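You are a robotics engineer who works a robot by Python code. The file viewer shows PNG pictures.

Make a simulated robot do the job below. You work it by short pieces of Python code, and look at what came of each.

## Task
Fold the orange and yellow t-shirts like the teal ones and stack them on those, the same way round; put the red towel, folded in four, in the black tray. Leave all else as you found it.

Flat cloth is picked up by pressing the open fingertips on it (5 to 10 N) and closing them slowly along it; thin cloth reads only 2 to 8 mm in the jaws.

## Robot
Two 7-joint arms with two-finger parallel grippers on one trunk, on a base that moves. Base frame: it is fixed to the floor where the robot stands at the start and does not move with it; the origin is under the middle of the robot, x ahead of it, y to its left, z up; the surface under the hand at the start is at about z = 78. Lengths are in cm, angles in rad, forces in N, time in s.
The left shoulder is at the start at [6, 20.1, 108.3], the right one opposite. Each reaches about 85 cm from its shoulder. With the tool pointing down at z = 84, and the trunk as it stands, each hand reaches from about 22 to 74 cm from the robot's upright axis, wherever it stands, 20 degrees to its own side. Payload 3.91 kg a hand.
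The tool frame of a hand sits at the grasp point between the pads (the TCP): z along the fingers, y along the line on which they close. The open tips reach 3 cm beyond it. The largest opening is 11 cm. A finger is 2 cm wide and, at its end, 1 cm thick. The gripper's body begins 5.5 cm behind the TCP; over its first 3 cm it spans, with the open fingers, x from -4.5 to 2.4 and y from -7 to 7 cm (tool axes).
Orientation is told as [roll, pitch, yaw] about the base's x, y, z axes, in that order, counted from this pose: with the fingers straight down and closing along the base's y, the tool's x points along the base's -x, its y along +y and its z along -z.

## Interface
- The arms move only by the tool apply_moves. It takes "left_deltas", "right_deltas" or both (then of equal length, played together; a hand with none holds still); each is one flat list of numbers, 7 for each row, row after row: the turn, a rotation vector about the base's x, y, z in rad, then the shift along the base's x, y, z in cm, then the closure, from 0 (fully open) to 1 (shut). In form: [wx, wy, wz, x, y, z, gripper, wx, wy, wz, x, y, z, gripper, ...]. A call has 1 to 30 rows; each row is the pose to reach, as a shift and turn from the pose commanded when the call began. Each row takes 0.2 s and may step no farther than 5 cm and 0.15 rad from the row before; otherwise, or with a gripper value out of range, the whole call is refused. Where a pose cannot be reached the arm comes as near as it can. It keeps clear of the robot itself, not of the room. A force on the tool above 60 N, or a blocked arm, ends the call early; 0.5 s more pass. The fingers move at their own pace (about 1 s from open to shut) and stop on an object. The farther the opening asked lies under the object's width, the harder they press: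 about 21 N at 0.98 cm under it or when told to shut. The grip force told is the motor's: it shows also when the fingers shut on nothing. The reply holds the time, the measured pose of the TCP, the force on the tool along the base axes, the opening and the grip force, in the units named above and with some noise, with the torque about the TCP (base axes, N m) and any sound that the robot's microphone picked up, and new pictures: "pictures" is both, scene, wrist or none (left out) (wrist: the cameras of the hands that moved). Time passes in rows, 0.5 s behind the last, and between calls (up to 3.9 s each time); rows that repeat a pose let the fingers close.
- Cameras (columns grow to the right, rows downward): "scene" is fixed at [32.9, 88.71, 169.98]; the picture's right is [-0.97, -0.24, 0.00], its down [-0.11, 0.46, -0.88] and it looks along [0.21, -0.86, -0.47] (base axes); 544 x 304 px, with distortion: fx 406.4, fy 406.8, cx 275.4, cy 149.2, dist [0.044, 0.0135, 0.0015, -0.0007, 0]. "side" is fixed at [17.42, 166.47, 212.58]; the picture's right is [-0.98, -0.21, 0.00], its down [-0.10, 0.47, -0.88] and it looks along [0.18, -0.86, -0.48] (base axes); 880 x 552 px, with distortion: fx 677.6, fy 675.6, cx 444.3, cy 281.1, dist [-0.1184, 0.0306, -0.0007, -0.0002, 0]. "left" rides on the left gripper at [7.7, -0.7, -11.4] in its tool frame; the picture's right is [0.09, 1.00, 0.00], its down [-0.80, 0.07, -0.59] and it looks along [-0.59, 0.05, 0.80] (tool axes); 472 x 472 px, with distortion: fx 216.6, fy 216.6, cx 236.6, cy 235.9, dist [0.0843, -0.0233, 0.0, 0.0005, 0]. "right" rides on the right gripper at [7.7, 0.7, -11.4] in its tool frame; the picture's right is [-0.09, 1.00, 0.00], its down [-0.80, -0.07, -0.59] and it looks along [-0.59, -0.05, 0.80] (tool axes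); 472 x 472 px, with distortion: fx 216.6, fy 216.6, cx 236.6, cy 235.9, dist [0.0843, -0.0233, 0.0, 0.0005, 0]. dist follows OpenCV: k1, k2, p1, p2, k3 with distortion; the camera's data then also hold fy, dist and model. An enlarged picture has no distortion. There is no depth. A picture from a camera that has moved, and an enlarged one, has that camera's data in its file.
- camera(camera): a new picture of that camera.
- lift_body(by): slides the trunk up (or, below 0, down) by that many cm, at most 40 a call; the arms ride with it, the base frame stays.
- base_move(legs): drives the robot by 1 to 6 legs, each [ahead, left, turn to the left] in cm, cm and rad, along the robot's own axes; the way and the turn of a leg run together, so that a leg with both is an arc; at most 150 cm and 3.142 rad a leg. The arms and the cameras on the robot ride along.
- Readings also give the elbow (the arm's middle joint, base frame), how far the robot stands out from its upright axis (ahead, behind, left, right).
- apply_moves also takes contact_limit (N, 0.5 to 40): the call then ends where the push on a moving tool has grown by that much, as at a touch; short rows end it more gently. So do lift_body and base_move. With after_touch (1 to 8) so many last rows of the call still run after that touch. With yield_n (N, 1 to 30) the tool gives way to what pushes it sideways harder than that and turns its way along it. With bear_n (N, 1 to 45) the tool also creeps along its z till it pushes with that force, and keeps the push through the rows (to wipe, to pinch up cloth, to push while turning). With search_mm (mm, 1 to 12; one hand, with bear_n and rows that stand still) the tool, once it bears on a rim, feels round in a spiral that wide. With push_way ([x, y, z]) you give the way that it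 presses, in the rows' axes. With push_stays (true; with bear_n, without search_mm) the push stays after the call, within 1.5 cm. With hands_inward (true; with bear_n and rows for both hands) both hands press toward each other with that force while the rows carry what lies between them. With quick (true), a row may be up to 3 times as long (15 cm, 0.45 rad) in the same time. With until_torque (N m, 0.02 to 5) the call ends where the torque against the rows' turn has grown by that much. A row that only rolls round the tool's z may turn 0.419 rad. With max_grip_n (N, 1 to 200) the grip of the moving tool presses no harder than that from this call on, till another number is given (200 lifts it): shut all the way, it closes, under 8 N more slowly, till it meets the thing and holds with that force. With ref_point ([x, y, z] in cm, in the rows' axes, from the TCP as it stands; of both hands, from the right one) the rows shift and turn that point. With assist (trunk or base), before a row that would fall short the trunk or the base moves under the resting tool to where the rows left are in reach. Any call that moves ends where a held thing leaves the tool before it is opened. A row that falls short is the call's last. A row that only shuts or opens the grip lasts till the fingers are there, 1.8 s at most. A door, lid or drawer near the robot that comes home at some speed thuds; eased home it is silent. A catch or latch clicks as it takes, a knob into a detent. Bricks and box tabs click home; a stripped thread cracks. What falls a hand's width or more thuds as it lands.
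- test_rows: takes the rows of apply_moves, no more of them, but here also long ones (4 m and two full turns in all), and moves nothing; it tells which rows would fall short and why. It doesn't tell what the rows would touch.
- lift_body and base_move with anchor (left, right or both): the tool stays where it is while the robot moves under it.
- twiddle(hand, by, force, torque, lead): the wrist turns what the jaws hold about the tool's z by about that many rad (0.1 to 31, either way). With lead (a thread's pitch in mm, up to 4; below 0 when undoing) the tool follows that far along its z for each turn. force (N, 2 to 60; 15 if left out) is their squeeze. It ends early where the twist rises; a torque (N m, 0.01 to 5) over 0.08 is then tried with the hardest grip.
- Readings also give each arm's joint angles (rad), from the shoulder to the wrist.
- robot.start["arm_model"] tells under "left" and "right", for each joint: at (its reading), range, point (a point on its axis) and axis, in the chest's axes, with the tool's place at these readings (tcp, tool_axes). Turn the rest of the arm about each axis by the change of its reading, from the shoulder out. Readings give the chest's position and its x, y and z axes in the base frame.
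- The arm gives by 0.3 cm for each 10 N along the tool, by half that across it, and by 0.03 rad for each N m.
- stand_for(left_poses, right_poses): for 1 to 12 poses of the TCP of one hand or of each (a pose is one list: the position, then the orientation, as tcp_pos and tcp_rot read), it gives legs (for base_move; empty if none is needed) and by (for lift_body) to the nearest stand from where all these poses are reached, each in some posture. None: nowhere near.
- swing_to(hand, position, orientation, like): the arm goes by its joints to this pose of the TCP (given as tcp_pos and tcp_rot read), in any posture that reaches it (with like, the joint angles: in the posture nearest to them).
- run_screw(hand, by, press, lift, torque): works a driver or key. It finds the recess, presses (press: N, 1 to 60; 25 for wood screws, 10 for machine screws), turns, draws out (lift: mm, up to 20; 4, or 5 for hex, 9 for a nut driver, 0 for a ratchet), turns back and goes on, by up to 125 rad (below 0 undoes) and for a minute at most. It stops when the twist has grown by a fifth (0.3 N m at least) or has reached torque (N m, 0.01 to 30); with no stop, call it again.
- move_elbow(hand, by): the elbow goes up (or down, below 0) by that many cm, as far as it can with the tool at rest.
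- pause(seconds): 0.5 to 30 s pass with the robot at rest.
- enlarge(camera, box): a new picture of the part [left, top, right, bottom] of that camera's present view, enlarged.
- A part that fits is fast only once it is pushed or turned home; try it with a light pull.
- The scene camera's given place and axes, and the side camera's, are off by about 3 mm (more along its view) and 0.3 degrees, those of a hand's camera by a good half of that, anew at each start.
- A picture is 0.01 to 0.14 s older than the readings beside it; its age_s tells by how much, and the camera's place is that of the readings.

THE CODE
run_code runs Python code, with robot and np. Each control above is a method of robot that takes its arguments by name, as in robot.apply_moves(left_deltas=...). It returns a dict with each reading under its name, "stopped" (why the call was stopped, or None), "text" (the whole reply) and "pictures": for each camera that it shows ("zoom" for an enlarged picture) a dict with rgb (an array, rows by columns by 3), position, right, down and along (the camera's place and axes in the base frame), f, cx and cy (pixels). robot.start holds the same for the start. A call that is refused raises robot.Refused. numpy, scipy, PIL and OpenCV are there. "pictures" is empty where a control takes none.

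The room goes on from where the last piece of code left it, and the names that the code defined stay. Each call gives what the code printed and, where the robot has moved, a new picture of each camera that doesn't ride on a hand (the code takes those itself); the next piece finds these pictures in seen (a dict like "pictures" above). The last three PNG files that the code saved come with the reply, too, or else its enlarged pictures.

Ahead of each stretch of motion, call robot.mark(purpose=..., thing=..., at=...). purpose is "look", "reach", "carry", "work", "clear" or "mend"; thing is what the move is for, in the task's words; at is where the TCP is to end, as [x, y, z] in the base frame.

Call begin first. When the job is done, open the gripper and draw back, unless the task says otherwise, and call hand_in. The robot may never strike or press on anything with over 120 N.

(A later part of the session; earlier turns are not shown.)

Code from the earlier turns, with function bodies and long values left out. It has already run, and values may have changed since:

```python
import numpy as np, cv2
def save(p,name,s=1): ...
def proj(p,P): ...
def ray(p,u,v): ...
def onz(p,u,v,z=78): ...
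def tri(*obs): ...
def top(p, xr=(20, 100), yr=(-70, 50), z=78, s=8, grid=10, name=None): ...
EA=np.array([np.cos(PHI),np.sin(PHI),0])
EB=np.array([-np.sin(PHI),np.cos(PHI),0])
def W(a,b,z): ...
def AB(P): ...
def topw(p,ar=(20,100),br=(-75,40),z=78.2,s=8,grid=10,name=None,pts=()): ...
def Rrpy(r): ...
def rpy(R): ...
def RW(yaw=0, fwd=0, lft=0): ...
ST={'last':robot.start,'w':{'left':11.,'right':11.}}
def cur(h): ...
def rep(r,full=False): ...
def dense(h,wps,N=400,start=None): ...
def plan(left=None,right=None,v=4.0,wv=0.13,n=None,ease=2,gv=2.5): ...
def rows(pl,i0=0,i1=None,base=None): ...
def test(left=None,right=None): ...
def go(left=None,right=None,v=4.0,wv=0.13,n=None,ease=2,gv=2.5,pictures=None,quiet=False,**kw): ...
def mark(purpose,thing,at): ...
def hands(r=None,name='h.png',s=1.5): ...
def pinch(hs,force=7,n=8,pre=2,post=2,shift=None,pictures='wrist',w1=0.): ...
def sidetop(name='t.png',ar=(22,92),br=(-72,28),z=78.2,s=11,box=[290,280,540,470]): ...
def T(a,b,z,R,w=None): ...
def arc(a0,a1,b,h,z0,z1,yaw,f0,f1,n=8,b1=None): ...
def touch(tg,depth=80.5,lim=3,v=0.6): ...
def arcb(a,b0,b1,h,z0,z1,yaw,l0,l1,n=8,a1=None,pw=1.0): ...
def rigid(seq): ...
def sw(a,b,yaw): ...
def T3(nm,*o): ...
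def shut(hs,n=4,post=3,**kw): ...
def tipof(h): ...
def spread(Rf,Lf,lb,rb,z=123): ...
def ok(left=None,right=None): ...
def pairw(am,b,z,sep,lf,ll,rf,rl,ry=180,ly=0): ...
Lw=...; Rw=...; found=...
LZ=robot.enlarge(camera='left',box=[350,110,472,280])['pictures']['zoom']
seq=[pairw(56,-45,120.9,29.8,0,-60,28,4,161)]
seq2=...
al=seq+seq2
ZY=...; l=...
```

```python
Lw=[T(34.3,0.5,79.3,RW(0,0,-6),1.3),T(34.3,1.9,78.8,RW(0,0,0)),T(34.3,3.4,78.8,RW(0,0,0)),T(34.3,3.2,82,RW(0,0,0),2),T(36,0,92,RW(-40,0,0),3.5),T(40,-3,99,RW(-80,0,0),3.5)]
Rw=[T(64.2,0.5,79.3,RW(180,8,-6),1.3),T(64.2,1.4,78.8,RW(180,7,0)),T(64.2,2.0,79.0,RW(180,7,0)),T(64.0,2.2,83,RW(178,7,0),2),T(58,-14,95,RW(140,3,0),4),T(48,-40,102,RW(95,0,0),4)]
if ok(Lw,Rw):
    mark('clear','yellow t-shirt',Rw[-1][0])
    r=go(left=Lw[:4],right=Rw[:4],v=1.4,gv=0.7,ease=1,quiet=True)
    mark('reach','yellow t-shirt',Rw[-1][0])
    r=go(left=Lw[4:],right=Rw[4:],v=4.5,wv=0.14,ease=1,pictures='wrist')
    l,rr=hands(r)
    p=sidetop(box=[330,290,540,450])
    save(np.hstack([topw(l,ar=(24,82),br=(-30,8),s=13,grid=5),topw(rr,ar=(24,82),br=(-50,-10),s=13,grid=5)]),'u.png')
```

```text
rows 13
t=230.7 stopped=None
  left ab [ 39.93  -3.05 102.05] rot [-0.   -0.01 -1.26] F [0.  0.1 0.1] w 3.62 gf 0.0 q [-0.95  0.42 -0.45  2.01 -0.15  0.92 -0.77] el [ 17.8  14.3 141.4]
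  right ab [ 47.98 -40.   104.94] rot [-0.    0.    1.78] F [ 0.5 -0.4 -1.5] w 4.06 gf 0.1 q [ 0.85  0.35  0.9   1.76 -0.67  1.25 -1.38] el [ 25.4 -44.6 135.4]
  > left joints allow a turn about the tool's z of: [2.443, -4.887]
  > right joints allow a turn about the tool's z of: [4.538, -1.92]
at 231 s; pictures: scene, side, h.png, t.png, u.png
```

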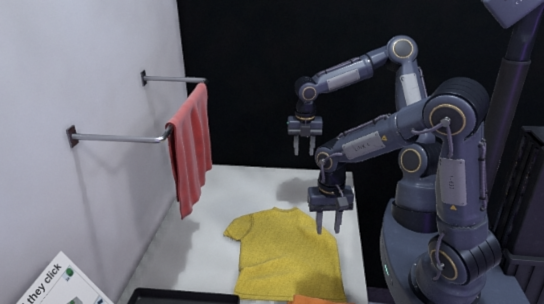

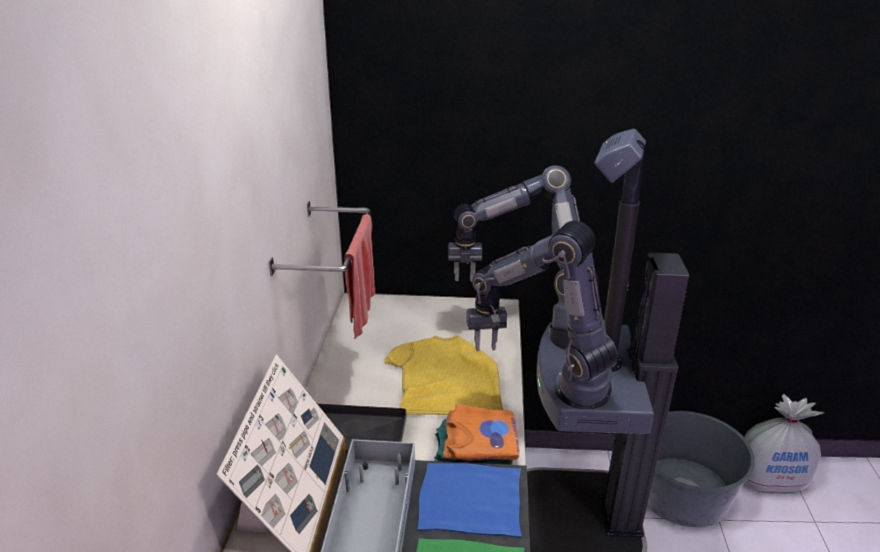

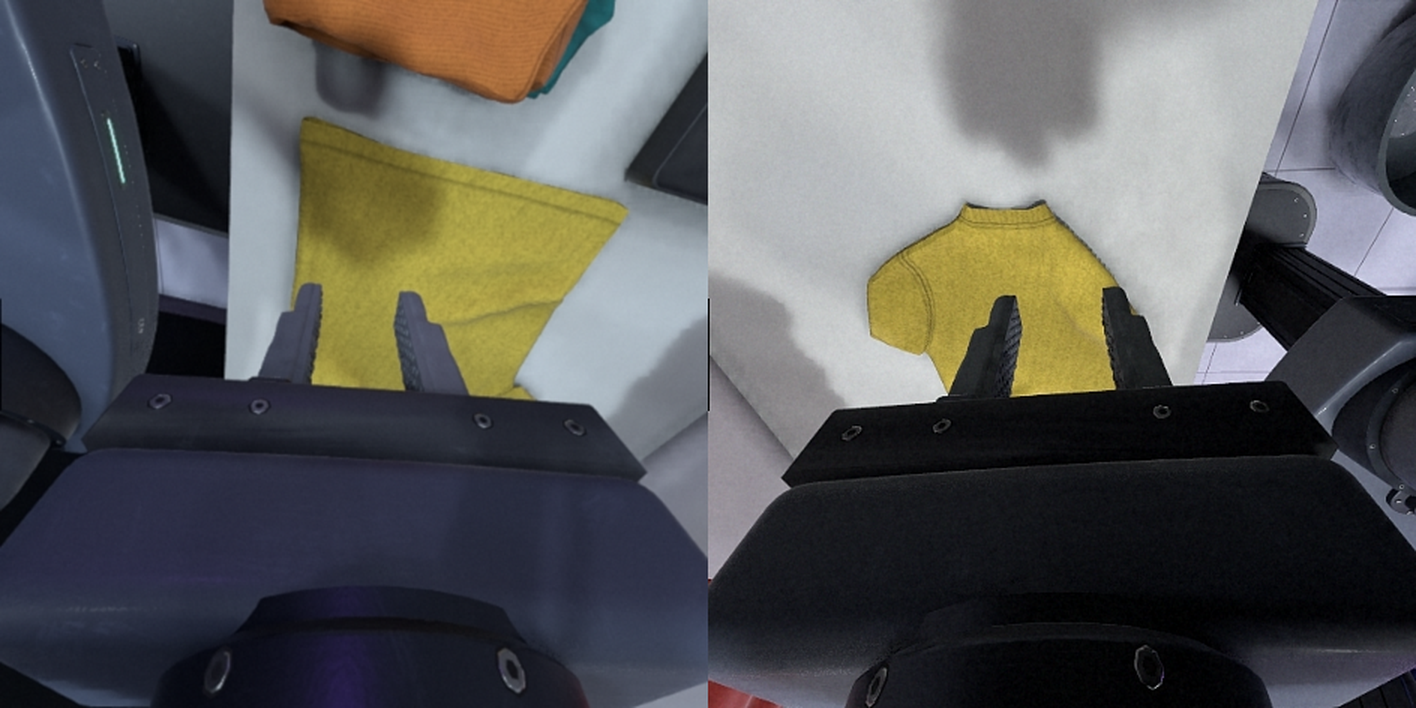

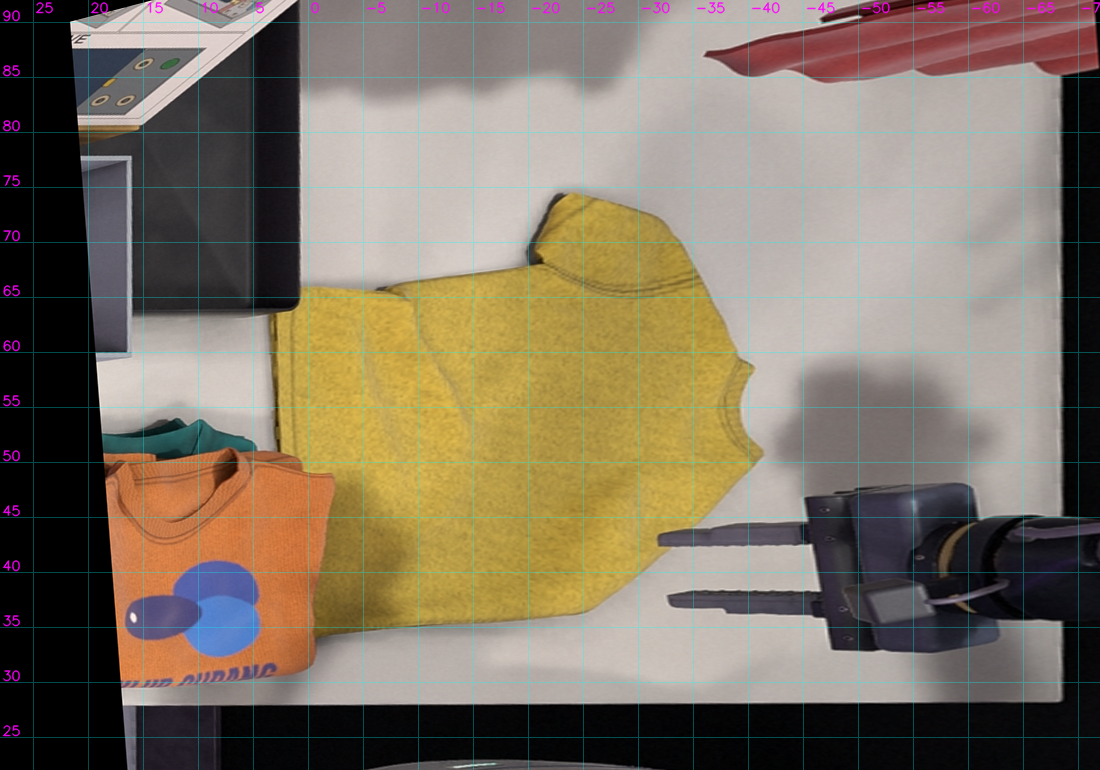

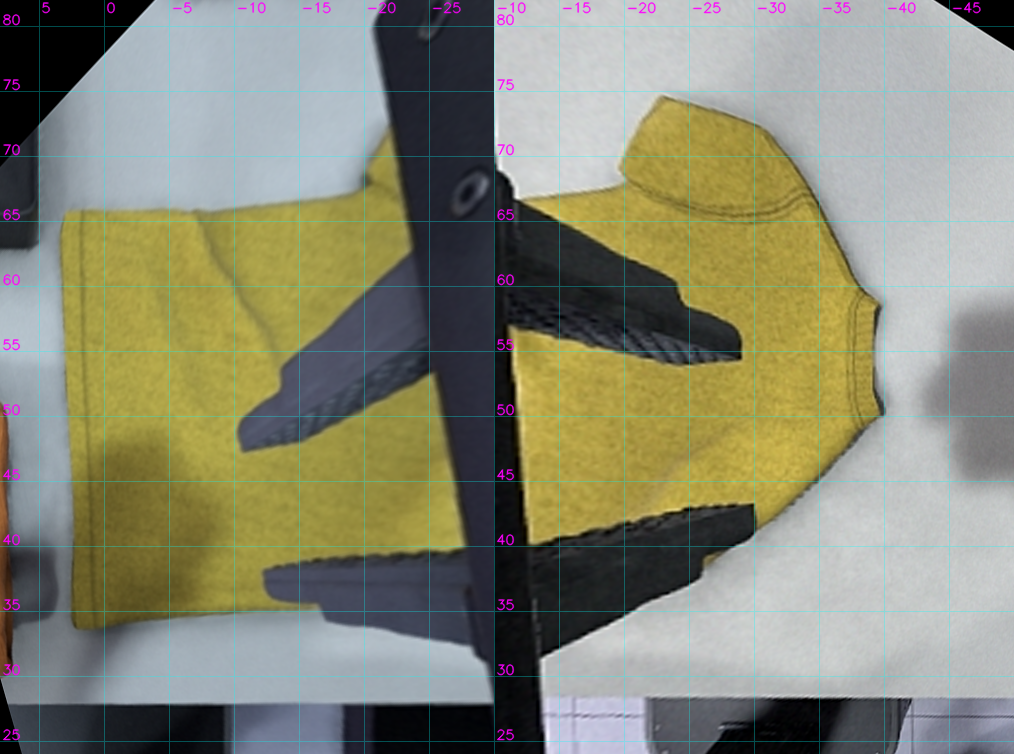

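```python
RZ=robot.enlarge(camera='right',box=[100,120,330,270])['pictures']['zoom']
SZ=robot.enlarge(camera='scene',box=[215,195,355,304])['pictures']['zoom']
save(np.hstack([topw(RZ,ar=(30,80),br=(-44,-14),z=78.6,s=16,grid=2),topw(SZ,ar=(30,80),br=(-44,-14),z=78.6,s=16,grid=2)]),'u.png')
nv=np.array([0.739,0.674])
def RN(yaw,tilt,d): return RW(yaw,tilt*d[0],tilt*d[1])
Rl=RN(-47.6,4,nv); Rr=RN(42.4,45,nv)
Lw=[T(41,-18,92,RW(-60),4.2),T(42.2,-28.3,84,Rl),T(42.2,-28.4,81.5,Rl)]
Rw=[T(40,-44,99,RW(70,10,10)),T(33,-44,94,RN(48,35,nv),5),T(31.5,-41.5,90,Rr,6)]
if ok(Lw,Rw):
    mark('mend','yellow t-shirt',W(42.2,-28.4,81.4))
    r=go(left=Lw,right=Rw,v=4,pictures='wrist')
    l,rr=hands(r)
    save(topw(l,ar=(32,52),br=(-42,-18),z=78.6,s=30,grid=2),'t.png')
```

```text
rows 12
t=233.6 stopped=None
  left ab [ 42.06 -28.6   84.44] rot [ 0.08  0.   -0.69] F [ 0.   0.3 -0.2] w 4.13 gf 0.0 q [-1.17  1.33 -0.41  1.35  0.19  0.81  0.01] el [ 26.1 -10.4 126.4]
  right ab [ 29.96 -42.88  92.13] rot [-0.01 -0.79  0.88] F [-0.3 -0.6  0.4] w 5.82 gf 0.1 q [ 1.72  0.26  0.52  2.35  0.75  0.72 -2.68] el [ 16.5 -46.  136.3]
  > left joints allow a turn about the tool's z of: [3.665, -3.491]
  > right joints allow a turn about the tool's z of: [5.76, -0.698]
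at 234 s; pictures: scene, side, u.png, h.png, t.png
```

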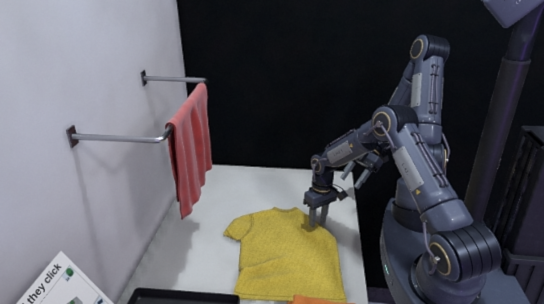

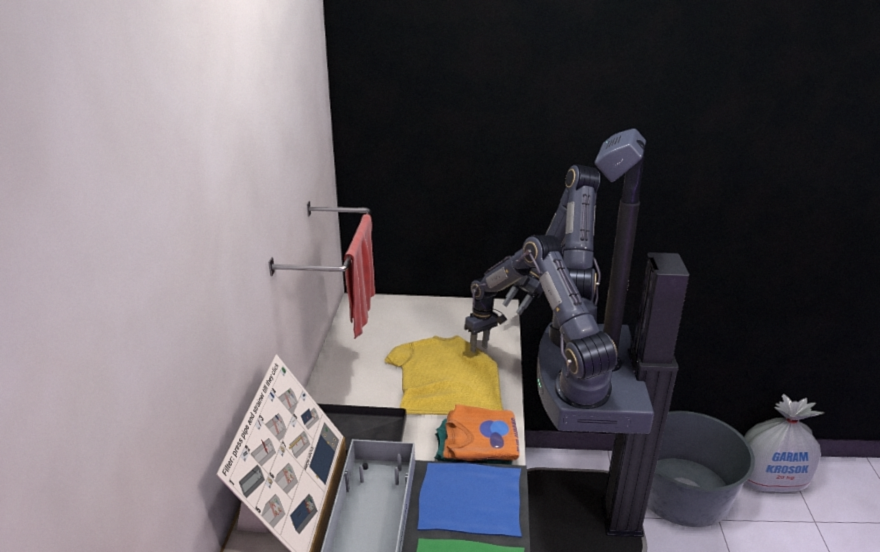

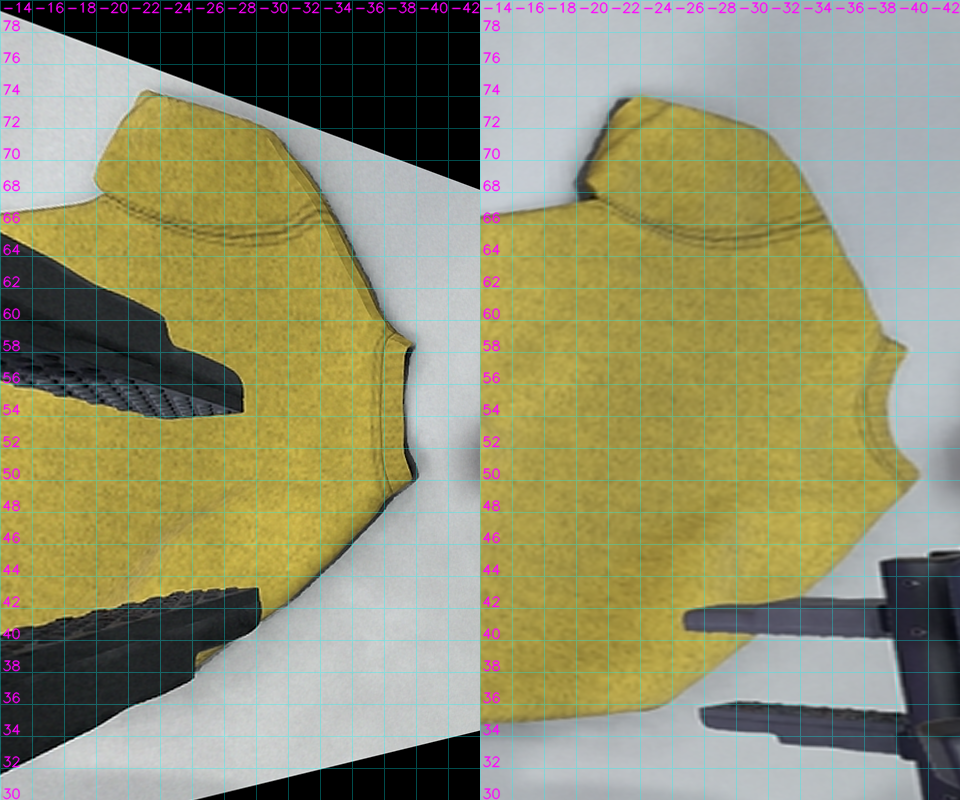

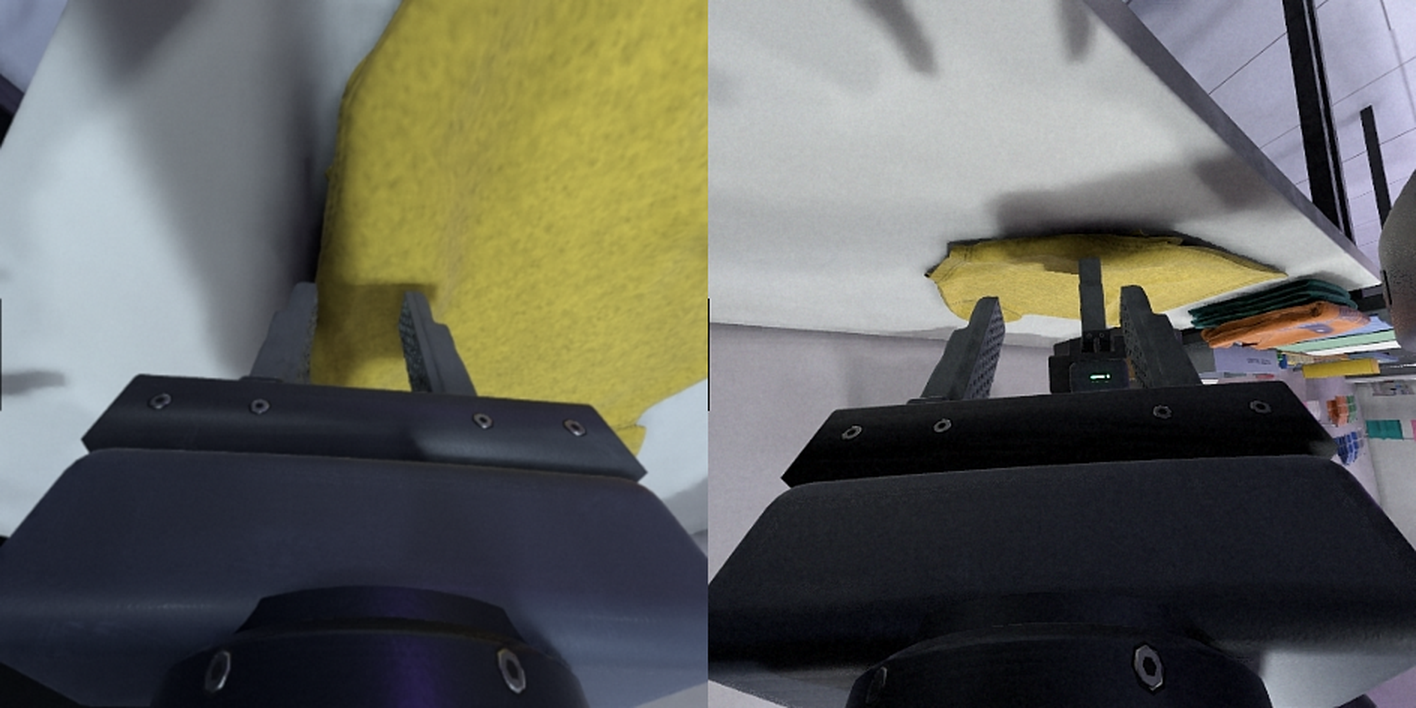

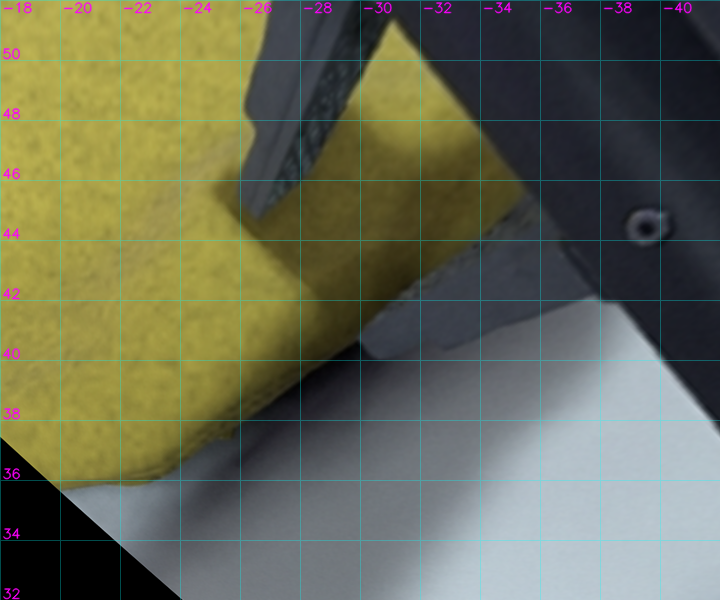

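```python
l=robot.camera(camera='left')['pictures']['left']; rr=robot.camera(camera='right')['pictures']['right']
sd=robot.camera(camera='side')['pictures']['side']; sc=robot.camera(camera='scene')['pictures']['scene']
from PIL import Image
im=np.hstack([l['rgb'],rr['rgb']]); Image.fromarray(im).resize((im.shape[1]*3//2,im.shape[0]*3//2),Image.LANCZOS).save('h.png')
save(sc,'sc.png',2)
print(tipof('left'),tipof('right'))
```

```text
[ 42.23 -28.44  81.45] [ 31.53 -41.46  90.01]
at 234 s; pictures: h.png, sc.png
```

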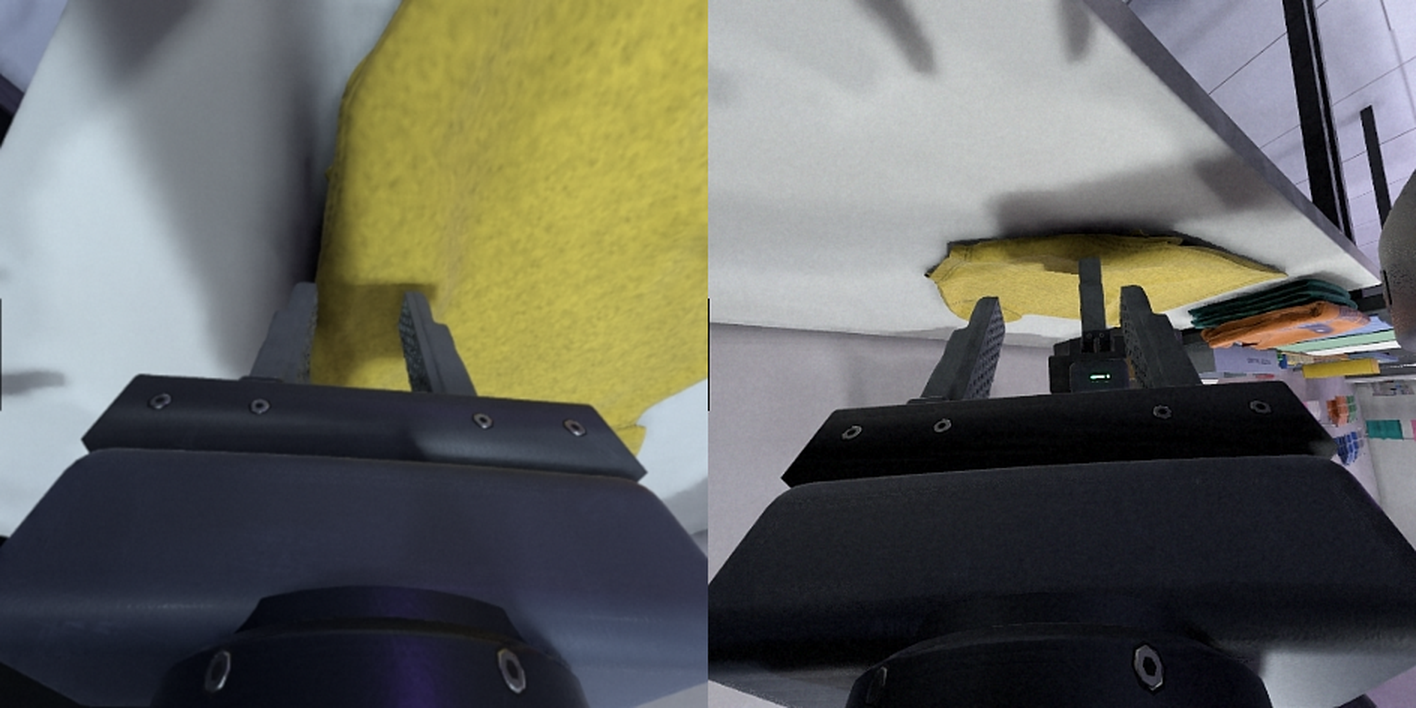

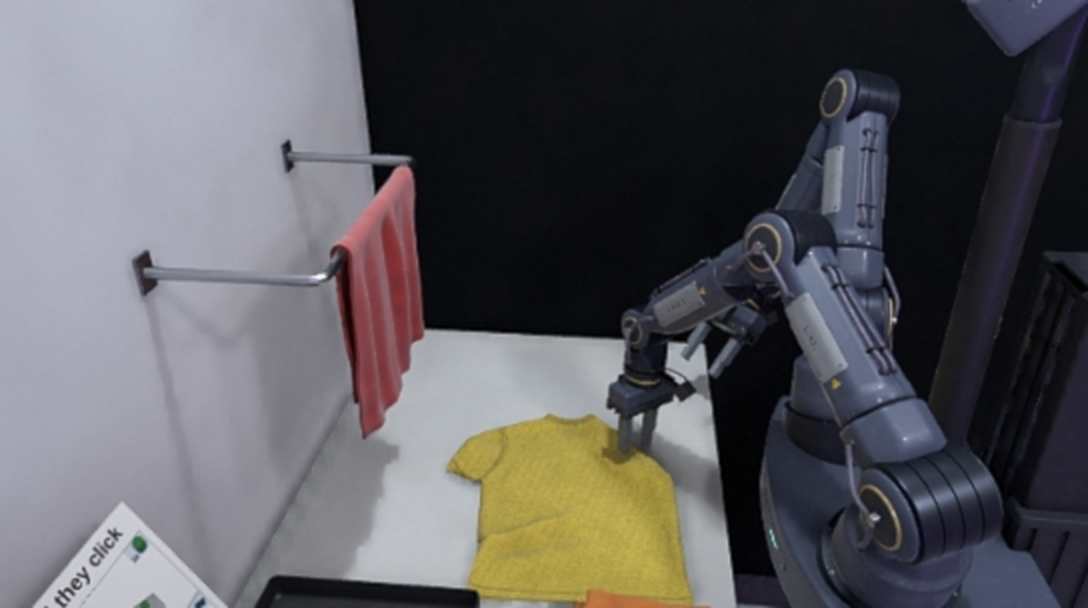

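```python
p=sidetop('t.png')
print(ST['w'], ST['last']['text'])
```

```text
{'left': 4.2, 'right': 6.0} t: 233.6
left_tcp_pos: [45.53, -22.68, 84.44]
left_tcp_rot: [0.077, 0.003, -0.695]
left_contact_force: [0.0, 0.3, -0.2]
left_torque: [-0.06, 0.01, -0.01]
left_gripper_width: 4.13
left_grasp_force: 0.0
left_joint angles: [-1.166, 1.332, -0.41, 1.349, 0.188, 0.813, 0.005]
left_elbow: [26.1, -10.4, 126.4]
right_tcp_pos: [35.46, -38.46, 92.13]
right_tcp_rot: [-0.005, -0.785, 0.88]
right_contact_force: [-0.3, -0.6, 0.4]
right_torque: [0.12, 0.0, 0.07]
right_gripper_width: 5.82
right_grasp_force: 0.1
right_joint angles: [1.724, 0.262, 0.52, 2.351, 0.75, 0.724, -2.677]
right_elbow: [16.5, -46.0, 136.3]
left joints allow a turn about the tool's z of: [3.665, -3.491]
right joints allow a turn about the tool's z of: [5.76, -0.698]
trunk travel left (down, up): [-52.9, 6.1]
robot x, y, heading: [6.68, -7.65, 0.138]
stands out: [42.0, 29.0, 29.0, 50.0]
chest position: [6.72, -7.75, 108.53]
chest axes: [[0.9908, 0.1351, -0.001], [-0.1351, 0.9908, 0.0019], [0.0012, -0.0018, 1.0]]
at 234 s; pictures: t.png
```

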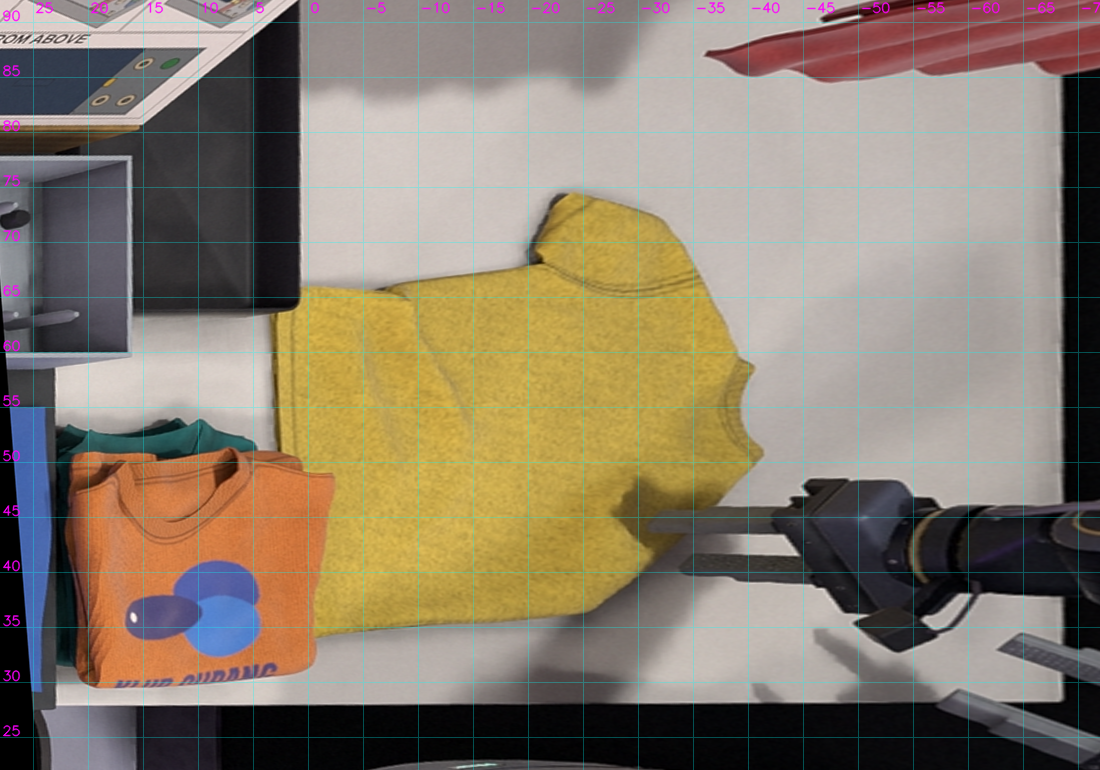

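```python
mark('mend','yellow t-shirt',W(42.2,-28.4,81.2))
p,R,w=cur('left'); ab=AB(p)
r=touch(dict(left=(ab[0],ab[1],80.6)),lim=3,v=0.6)
print(tipof('left'))
nW=nv[0]*EA+nv[1]*EB
r=pinch(['left'],force=6,n=8,pre=2,post=2,shift={'left':1.8*nW},pictures=None)
l,rr=hands(); print(tipof('left'))
```

```text
rows 7
t=235.7 stopped=stopped in row 7 (left hand): the force on the tool changed by as much as was asked; the commanded pose now lies on the row's line, as far along as the tool got
  left ab [ 42.08 -28.63  81.4 ] rot [ 0.08  0.   -0.69] F [0.  0.9 2.1] w 4.13 gf 0.1 q [-1.15  1.4  -0.4   1.33  0.19  0.76  0.01] el [ 27.  -11.2 124.5]
  right ab [ 29.91 -42.91  92.19] rot [-0.01 -0.79  0.88] F [ 0.2 -0.5  0.4] w 5.82 gf 0.0 q [ 1.72  0.26  0.52  2.35  0.75  0.73 -2.67] el [ 16.5 -45.9 136.3]
  > left joints allow a turn about the tool's z of: [3.665, -3.142]
  > stopped in row 7 (left hand): the force on the tool changed by as much as was asked; the commanded pose now lies on the row's line, as far along as the tool got
[ 42.24 -28.47  78.41]
t=238.3 stopped=None
  left ab [ 43.33 -27.42  81.42] rot [ 0.07  0.   -0.7 ] F [-1.  -0.9  5.5] w 0.72 gf 4.0 q [-1.11  1.38 -0.4   1.34  0.18  0.75 -0.02] el [ 27.9 -10.4 124.7]
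  right ab [ 29.9  -42.89  92.2 ] rot [-0.01 -0.79  0.88] F [ 0.2 -0.3  0.4] w 5.82 gf 0.0 q [ 1.72  0.26  0.52  2.35  0.75  0.73 -2.68] el [ 16.5 -45.9 136.4]
  > left joints allow a turn about the tool's z of: [3.665, -3.316]
[ 43.5  -27.27  78.43]
at 238 s; pictures: scene, side, h.png
```

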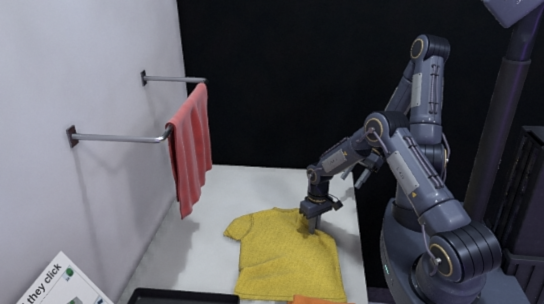

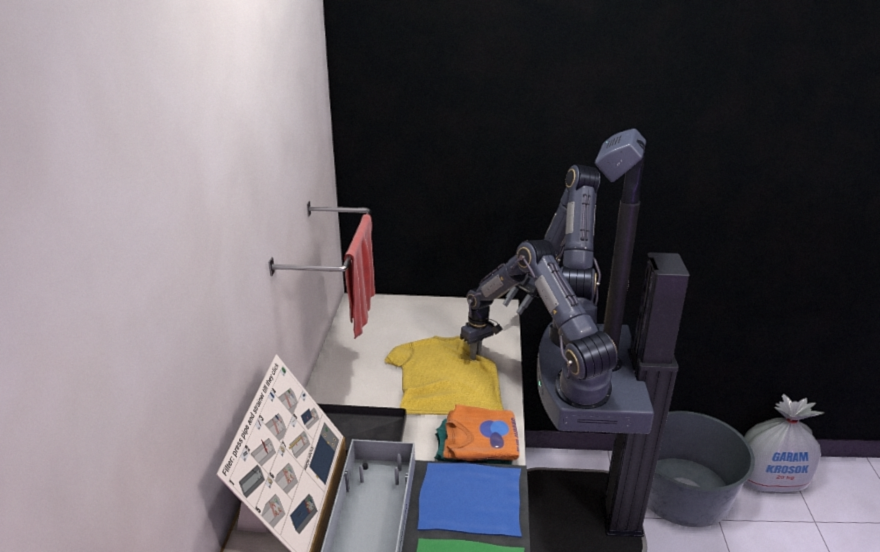

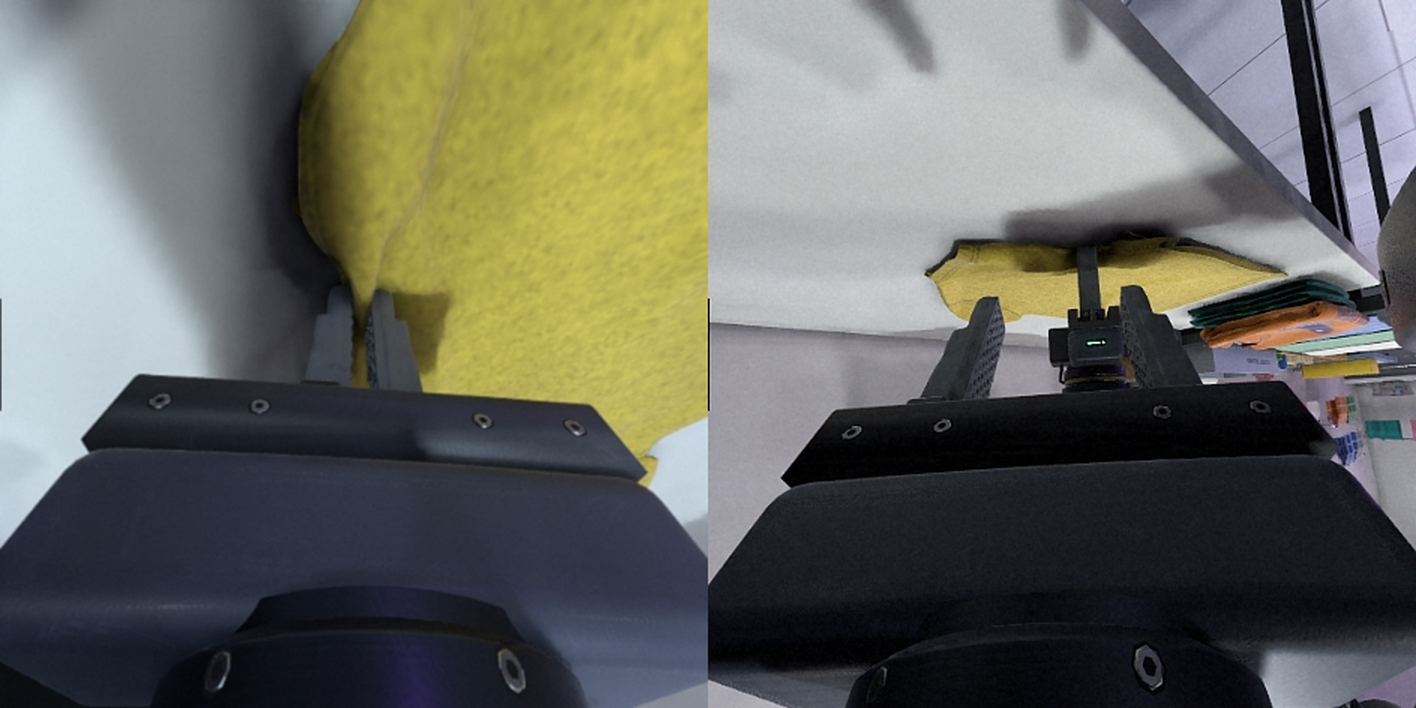

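```python
mark('mend','yellow t-shirt',W(48,-23.2,95))
Lw=[T(44.0,-26.8,82.5,Rl),T(45.6,-25.4,87.5,Rl),T(48,-23.2,92,Rl)]
if ok(Lw):
    r=go(left=Lw,v=2.0)
l,rr=hands(); print(tipof('left'))
z=robot.enlarge(camera='scene',box=[215,160,365,290])['pictures']['zoom']; save(z,'z.png',1)
```

```text
rows 10
t=240.7 stopped=None
  left ab [ 47.93 -23.23  94.8 ] rot [ 0.07  0.   -0.7 ] F [ 0.1  0.4 -0.2] w 0.67 gf 3.1 q [-1.06  1.1  -0.45  1.35  0.1   1.   -0.11] el [ 26.9  -4.1 132. ]
  right ab [ 29.92 -42.9   92.2 ] rot [-0.01 -0.79  0.88] F [ 0.2 -0.4  0.4] w 5.82 gf 0.0 q [ 1.72  0.26  0.52  2.35  0.75  0.73 -2.68] el [ 16.5 -45.9 136.3]
  > left joints allow a turn about the tool's z of: [3.491, -3.665]
[ 48.09 -23.07  91.81]
at 241 s; pictures: scene, side, h.png, z.png
```

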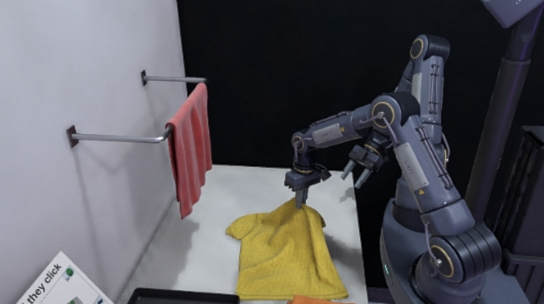

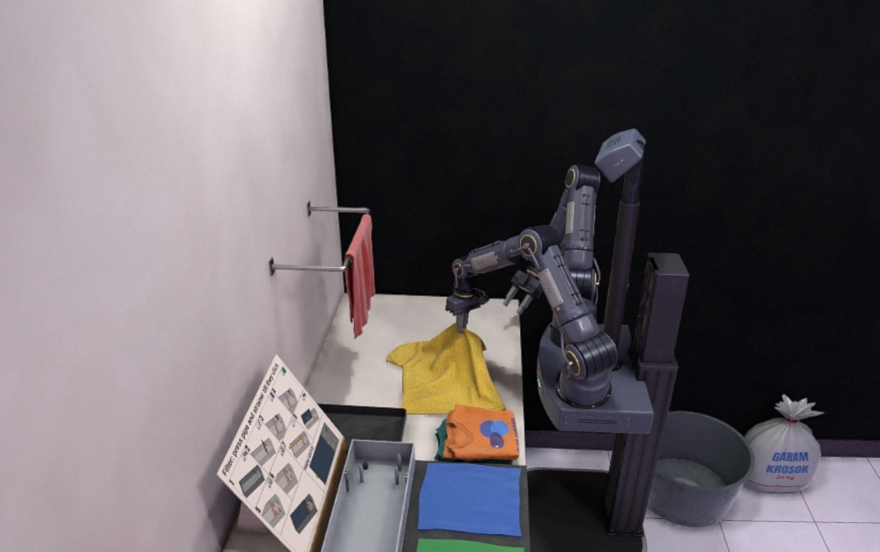

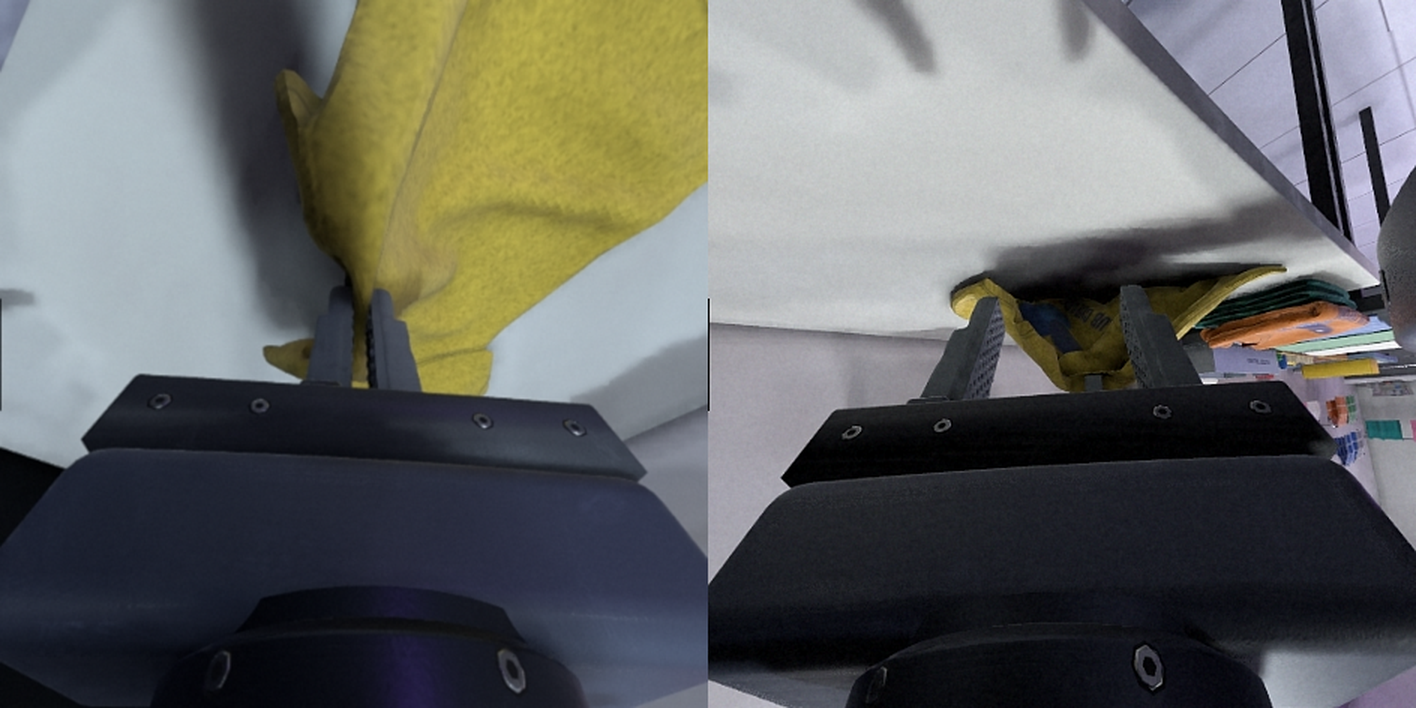

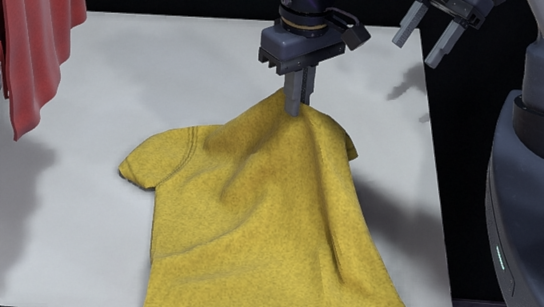

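```python
zr=robot.enlarge(camera='right',box=[150,150,350,290])['pictures']['zoom']
zl=robot.enlarge(camera='left',box=[150,10,310,210])['pictures']['zoom']
zs=robot.enlarge(camera='side',box=[430,300,530,380])['pictures']['zoom']
print(zr['rgb'].shape,zl['rgb'].shape,zs['rgb'].shape)
save(zr,'a.png',2); save(zl,'b.png',2); save(zs,'c.png',1)
```

```text
(472, 472, 3) (472, 472, 3) (548, 880, 3)
at 241 s; pictures: a.png, b.png, c.png
```

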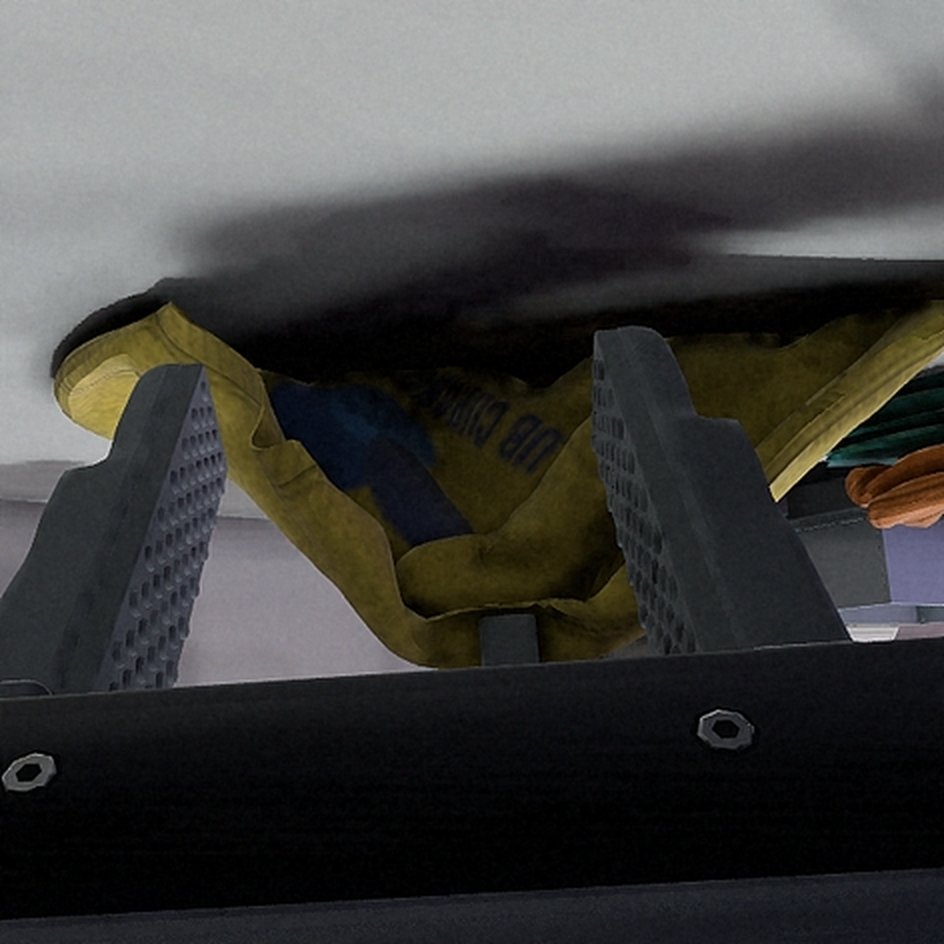

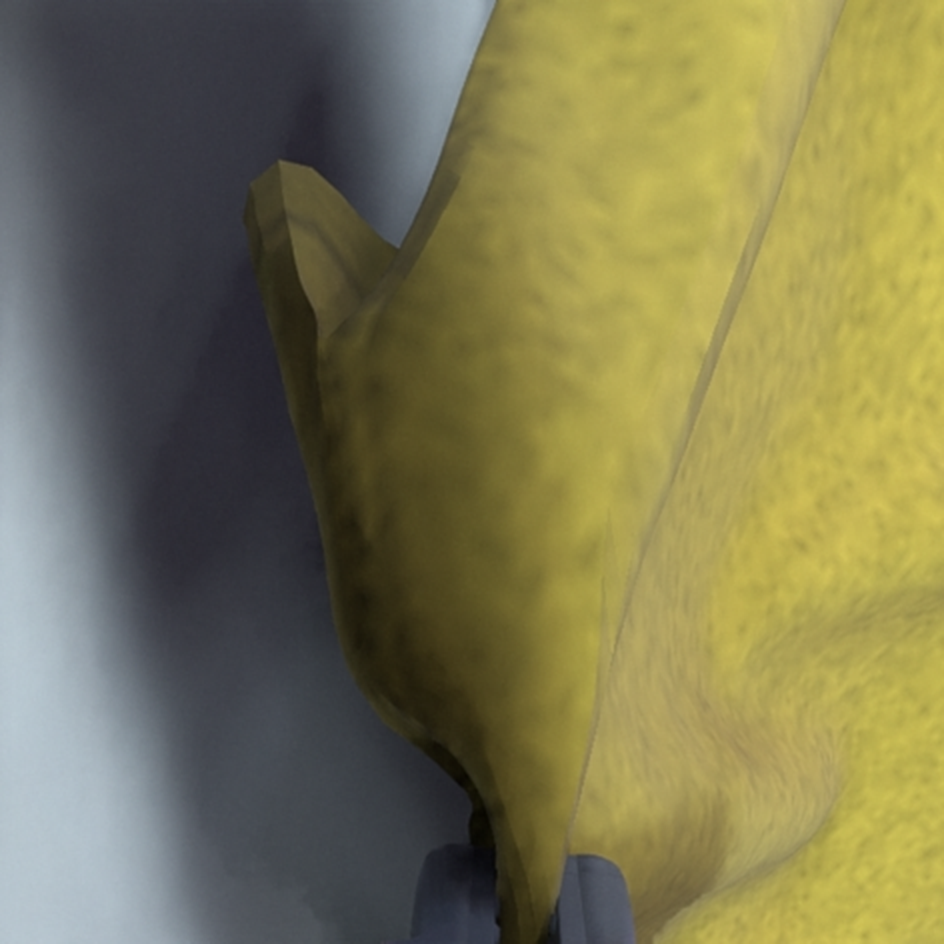

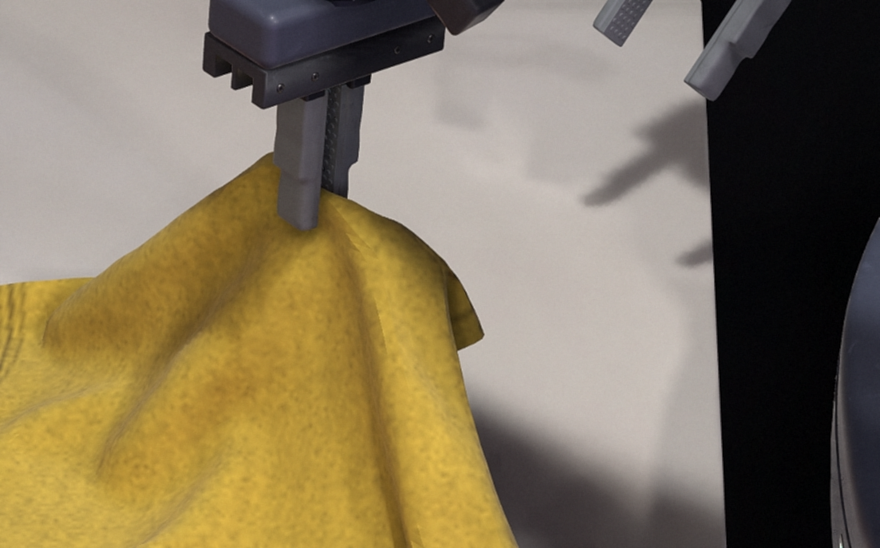

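```python
X1=T3('corner',(zl,282/2,162/2),(zs,483,335))
X1b=T3('corner',(zl,248/2,205/2),(zs,483,335))
print(proj(zr,X1)*2, proj(zr,X1b)*2)
X2=T3('edge',(zl,398/2,248/2),(zs,458,350)); print(proj(zr,X2)*2)
X3=T3('armpit?',(zl,325/2,340/2),(zs,447,280)); print(proj(zr,X3)*2)
print(AB(zr['position']),AB(zl['position']))
zc=robot.enlarge(camera='scene',box=[280,185,350,245])['pictures']['zoom']; save(zc,'c.png',2)
print(proj(zc,X1)*2)
def bright(p,name,s=2,g=0.55):
    im=(255*(p['rgb']/255.)**g).astype(np.uint8); save(im,name,s)
zr2=robot.enlarge(camera='right',box=[225,180,325,260])['pictures']['zoom']; bright(zr2,'a.png'); print(proj(zr2,X1)*2,proj(zr2,X2)*2)
```

```text
corner [ 39.9  -19.02  88.  ] [0.05 0.05]
corner [ 39.87 -19.69  87.55] [0.08 0.08]
[750.24 491.71] [738.68 477.39]
edge [ 41.27 -18.57  87.38] [0.16 0.16]
[722.78 483.4 ]
armpit? [ 41.61 -19.83  90.49] [0.13 0.13]
[703.09 567.1 ]
[ 19.56 -51.5   94.74] [ 41.56 -18.64 106.05]
[643.87 428.68]
[785.7 514. ] [731.06 497.47]
at 241 s; pictures: c.png, a.png
```

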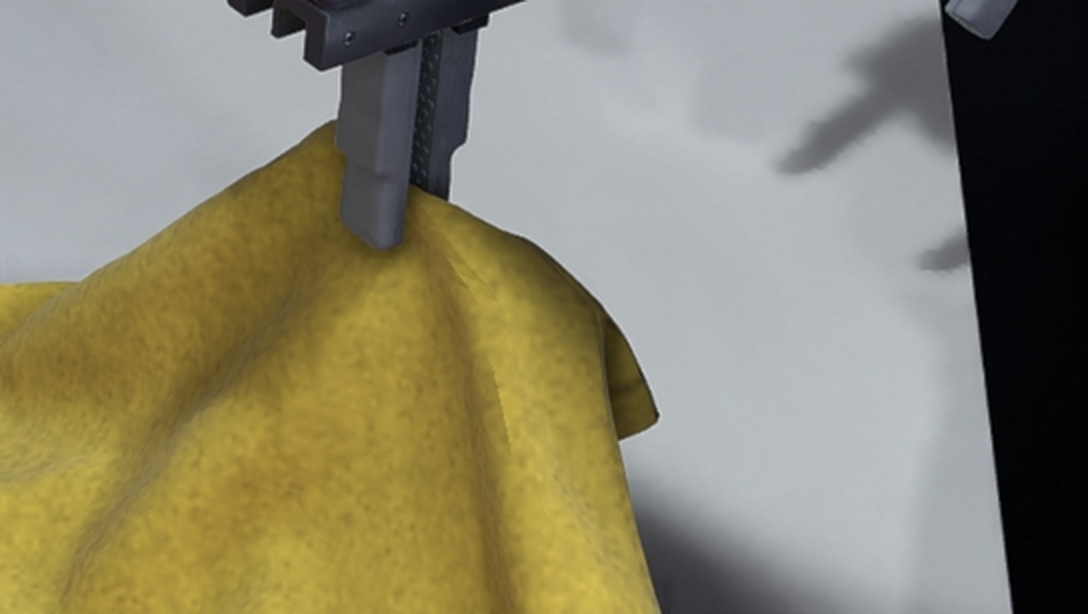

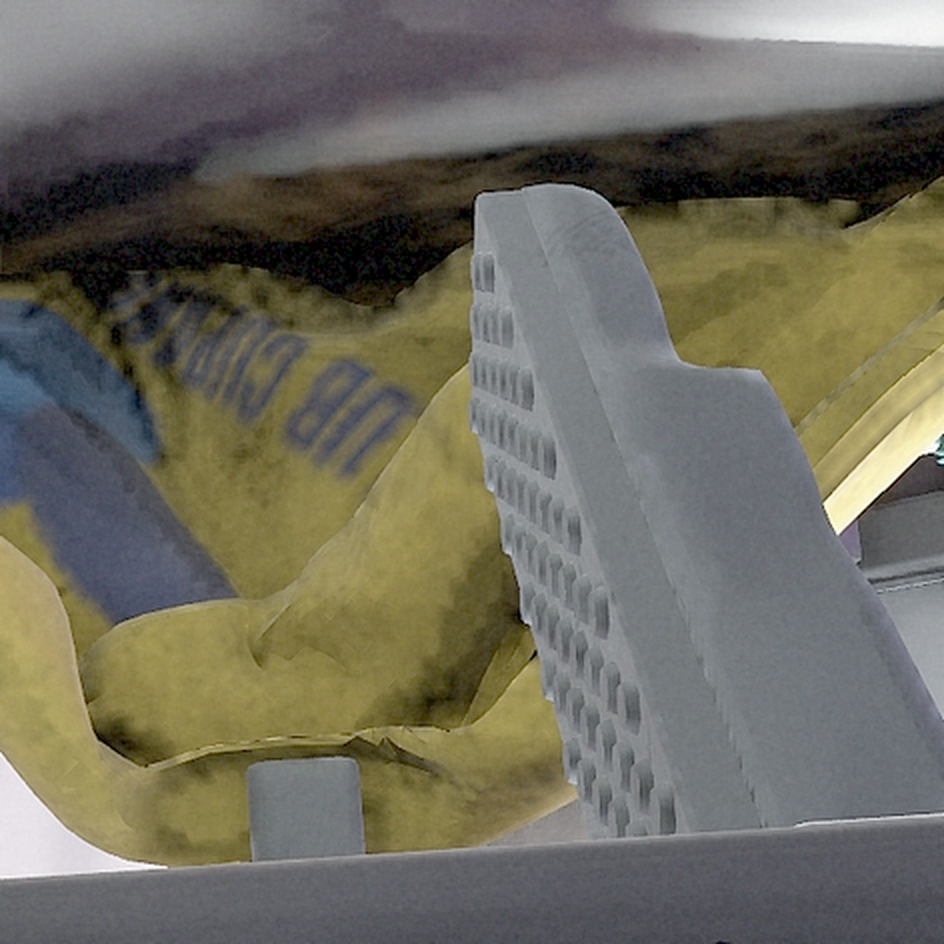

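```python
mark('reach','yellow t-shirt sleeve',W(35,-33,89))
Rr2=RN(42.4,52,nv)
Rw_=[T(36.5,-33,87,Rr2,8.0)]
if ok(None,Rw_):
    r=go(right=Rw_,v=3.0,pictures='wrist')
l,rr=hands()
zr2=robot.enlarge(camera='right',box=[190,150,350,290])['pictures']['zoom']; bright(zr2,'a.png'); print(proj(zr2,X1)*2,proj(zr2,X2)*2)
```

```text
rows 6
t=242.6 stopped=None
  left ab [ 47.9  -23.26  94.78] rot [ 0.07  0.   -0.7 ] F [ 0.3  0.3 -0.2] w 0.67 gf 3.0 q [-1.06  1.1  -0.45  1.35  0.1   0.99 -0.11] el [ 26.9  -4.1 132. ]
  right ab [ 34.7  -34.6   88.89] rot [-0.   -0.91  0.87] F [-0.5 -0.4  0. ] w 7.84 gf 0.1 q [ 1.79  0.7   0.89  2.48  1.01  0.22 -2.91] el [ 14.4 -55.9 125.6]
  > right joints allow a turn about the tool's z of: [6.283, -2.269]
[690.23 491.34] [645.9  470.38]
at 243 s; pictures: scene, side, h.png, a.png
```

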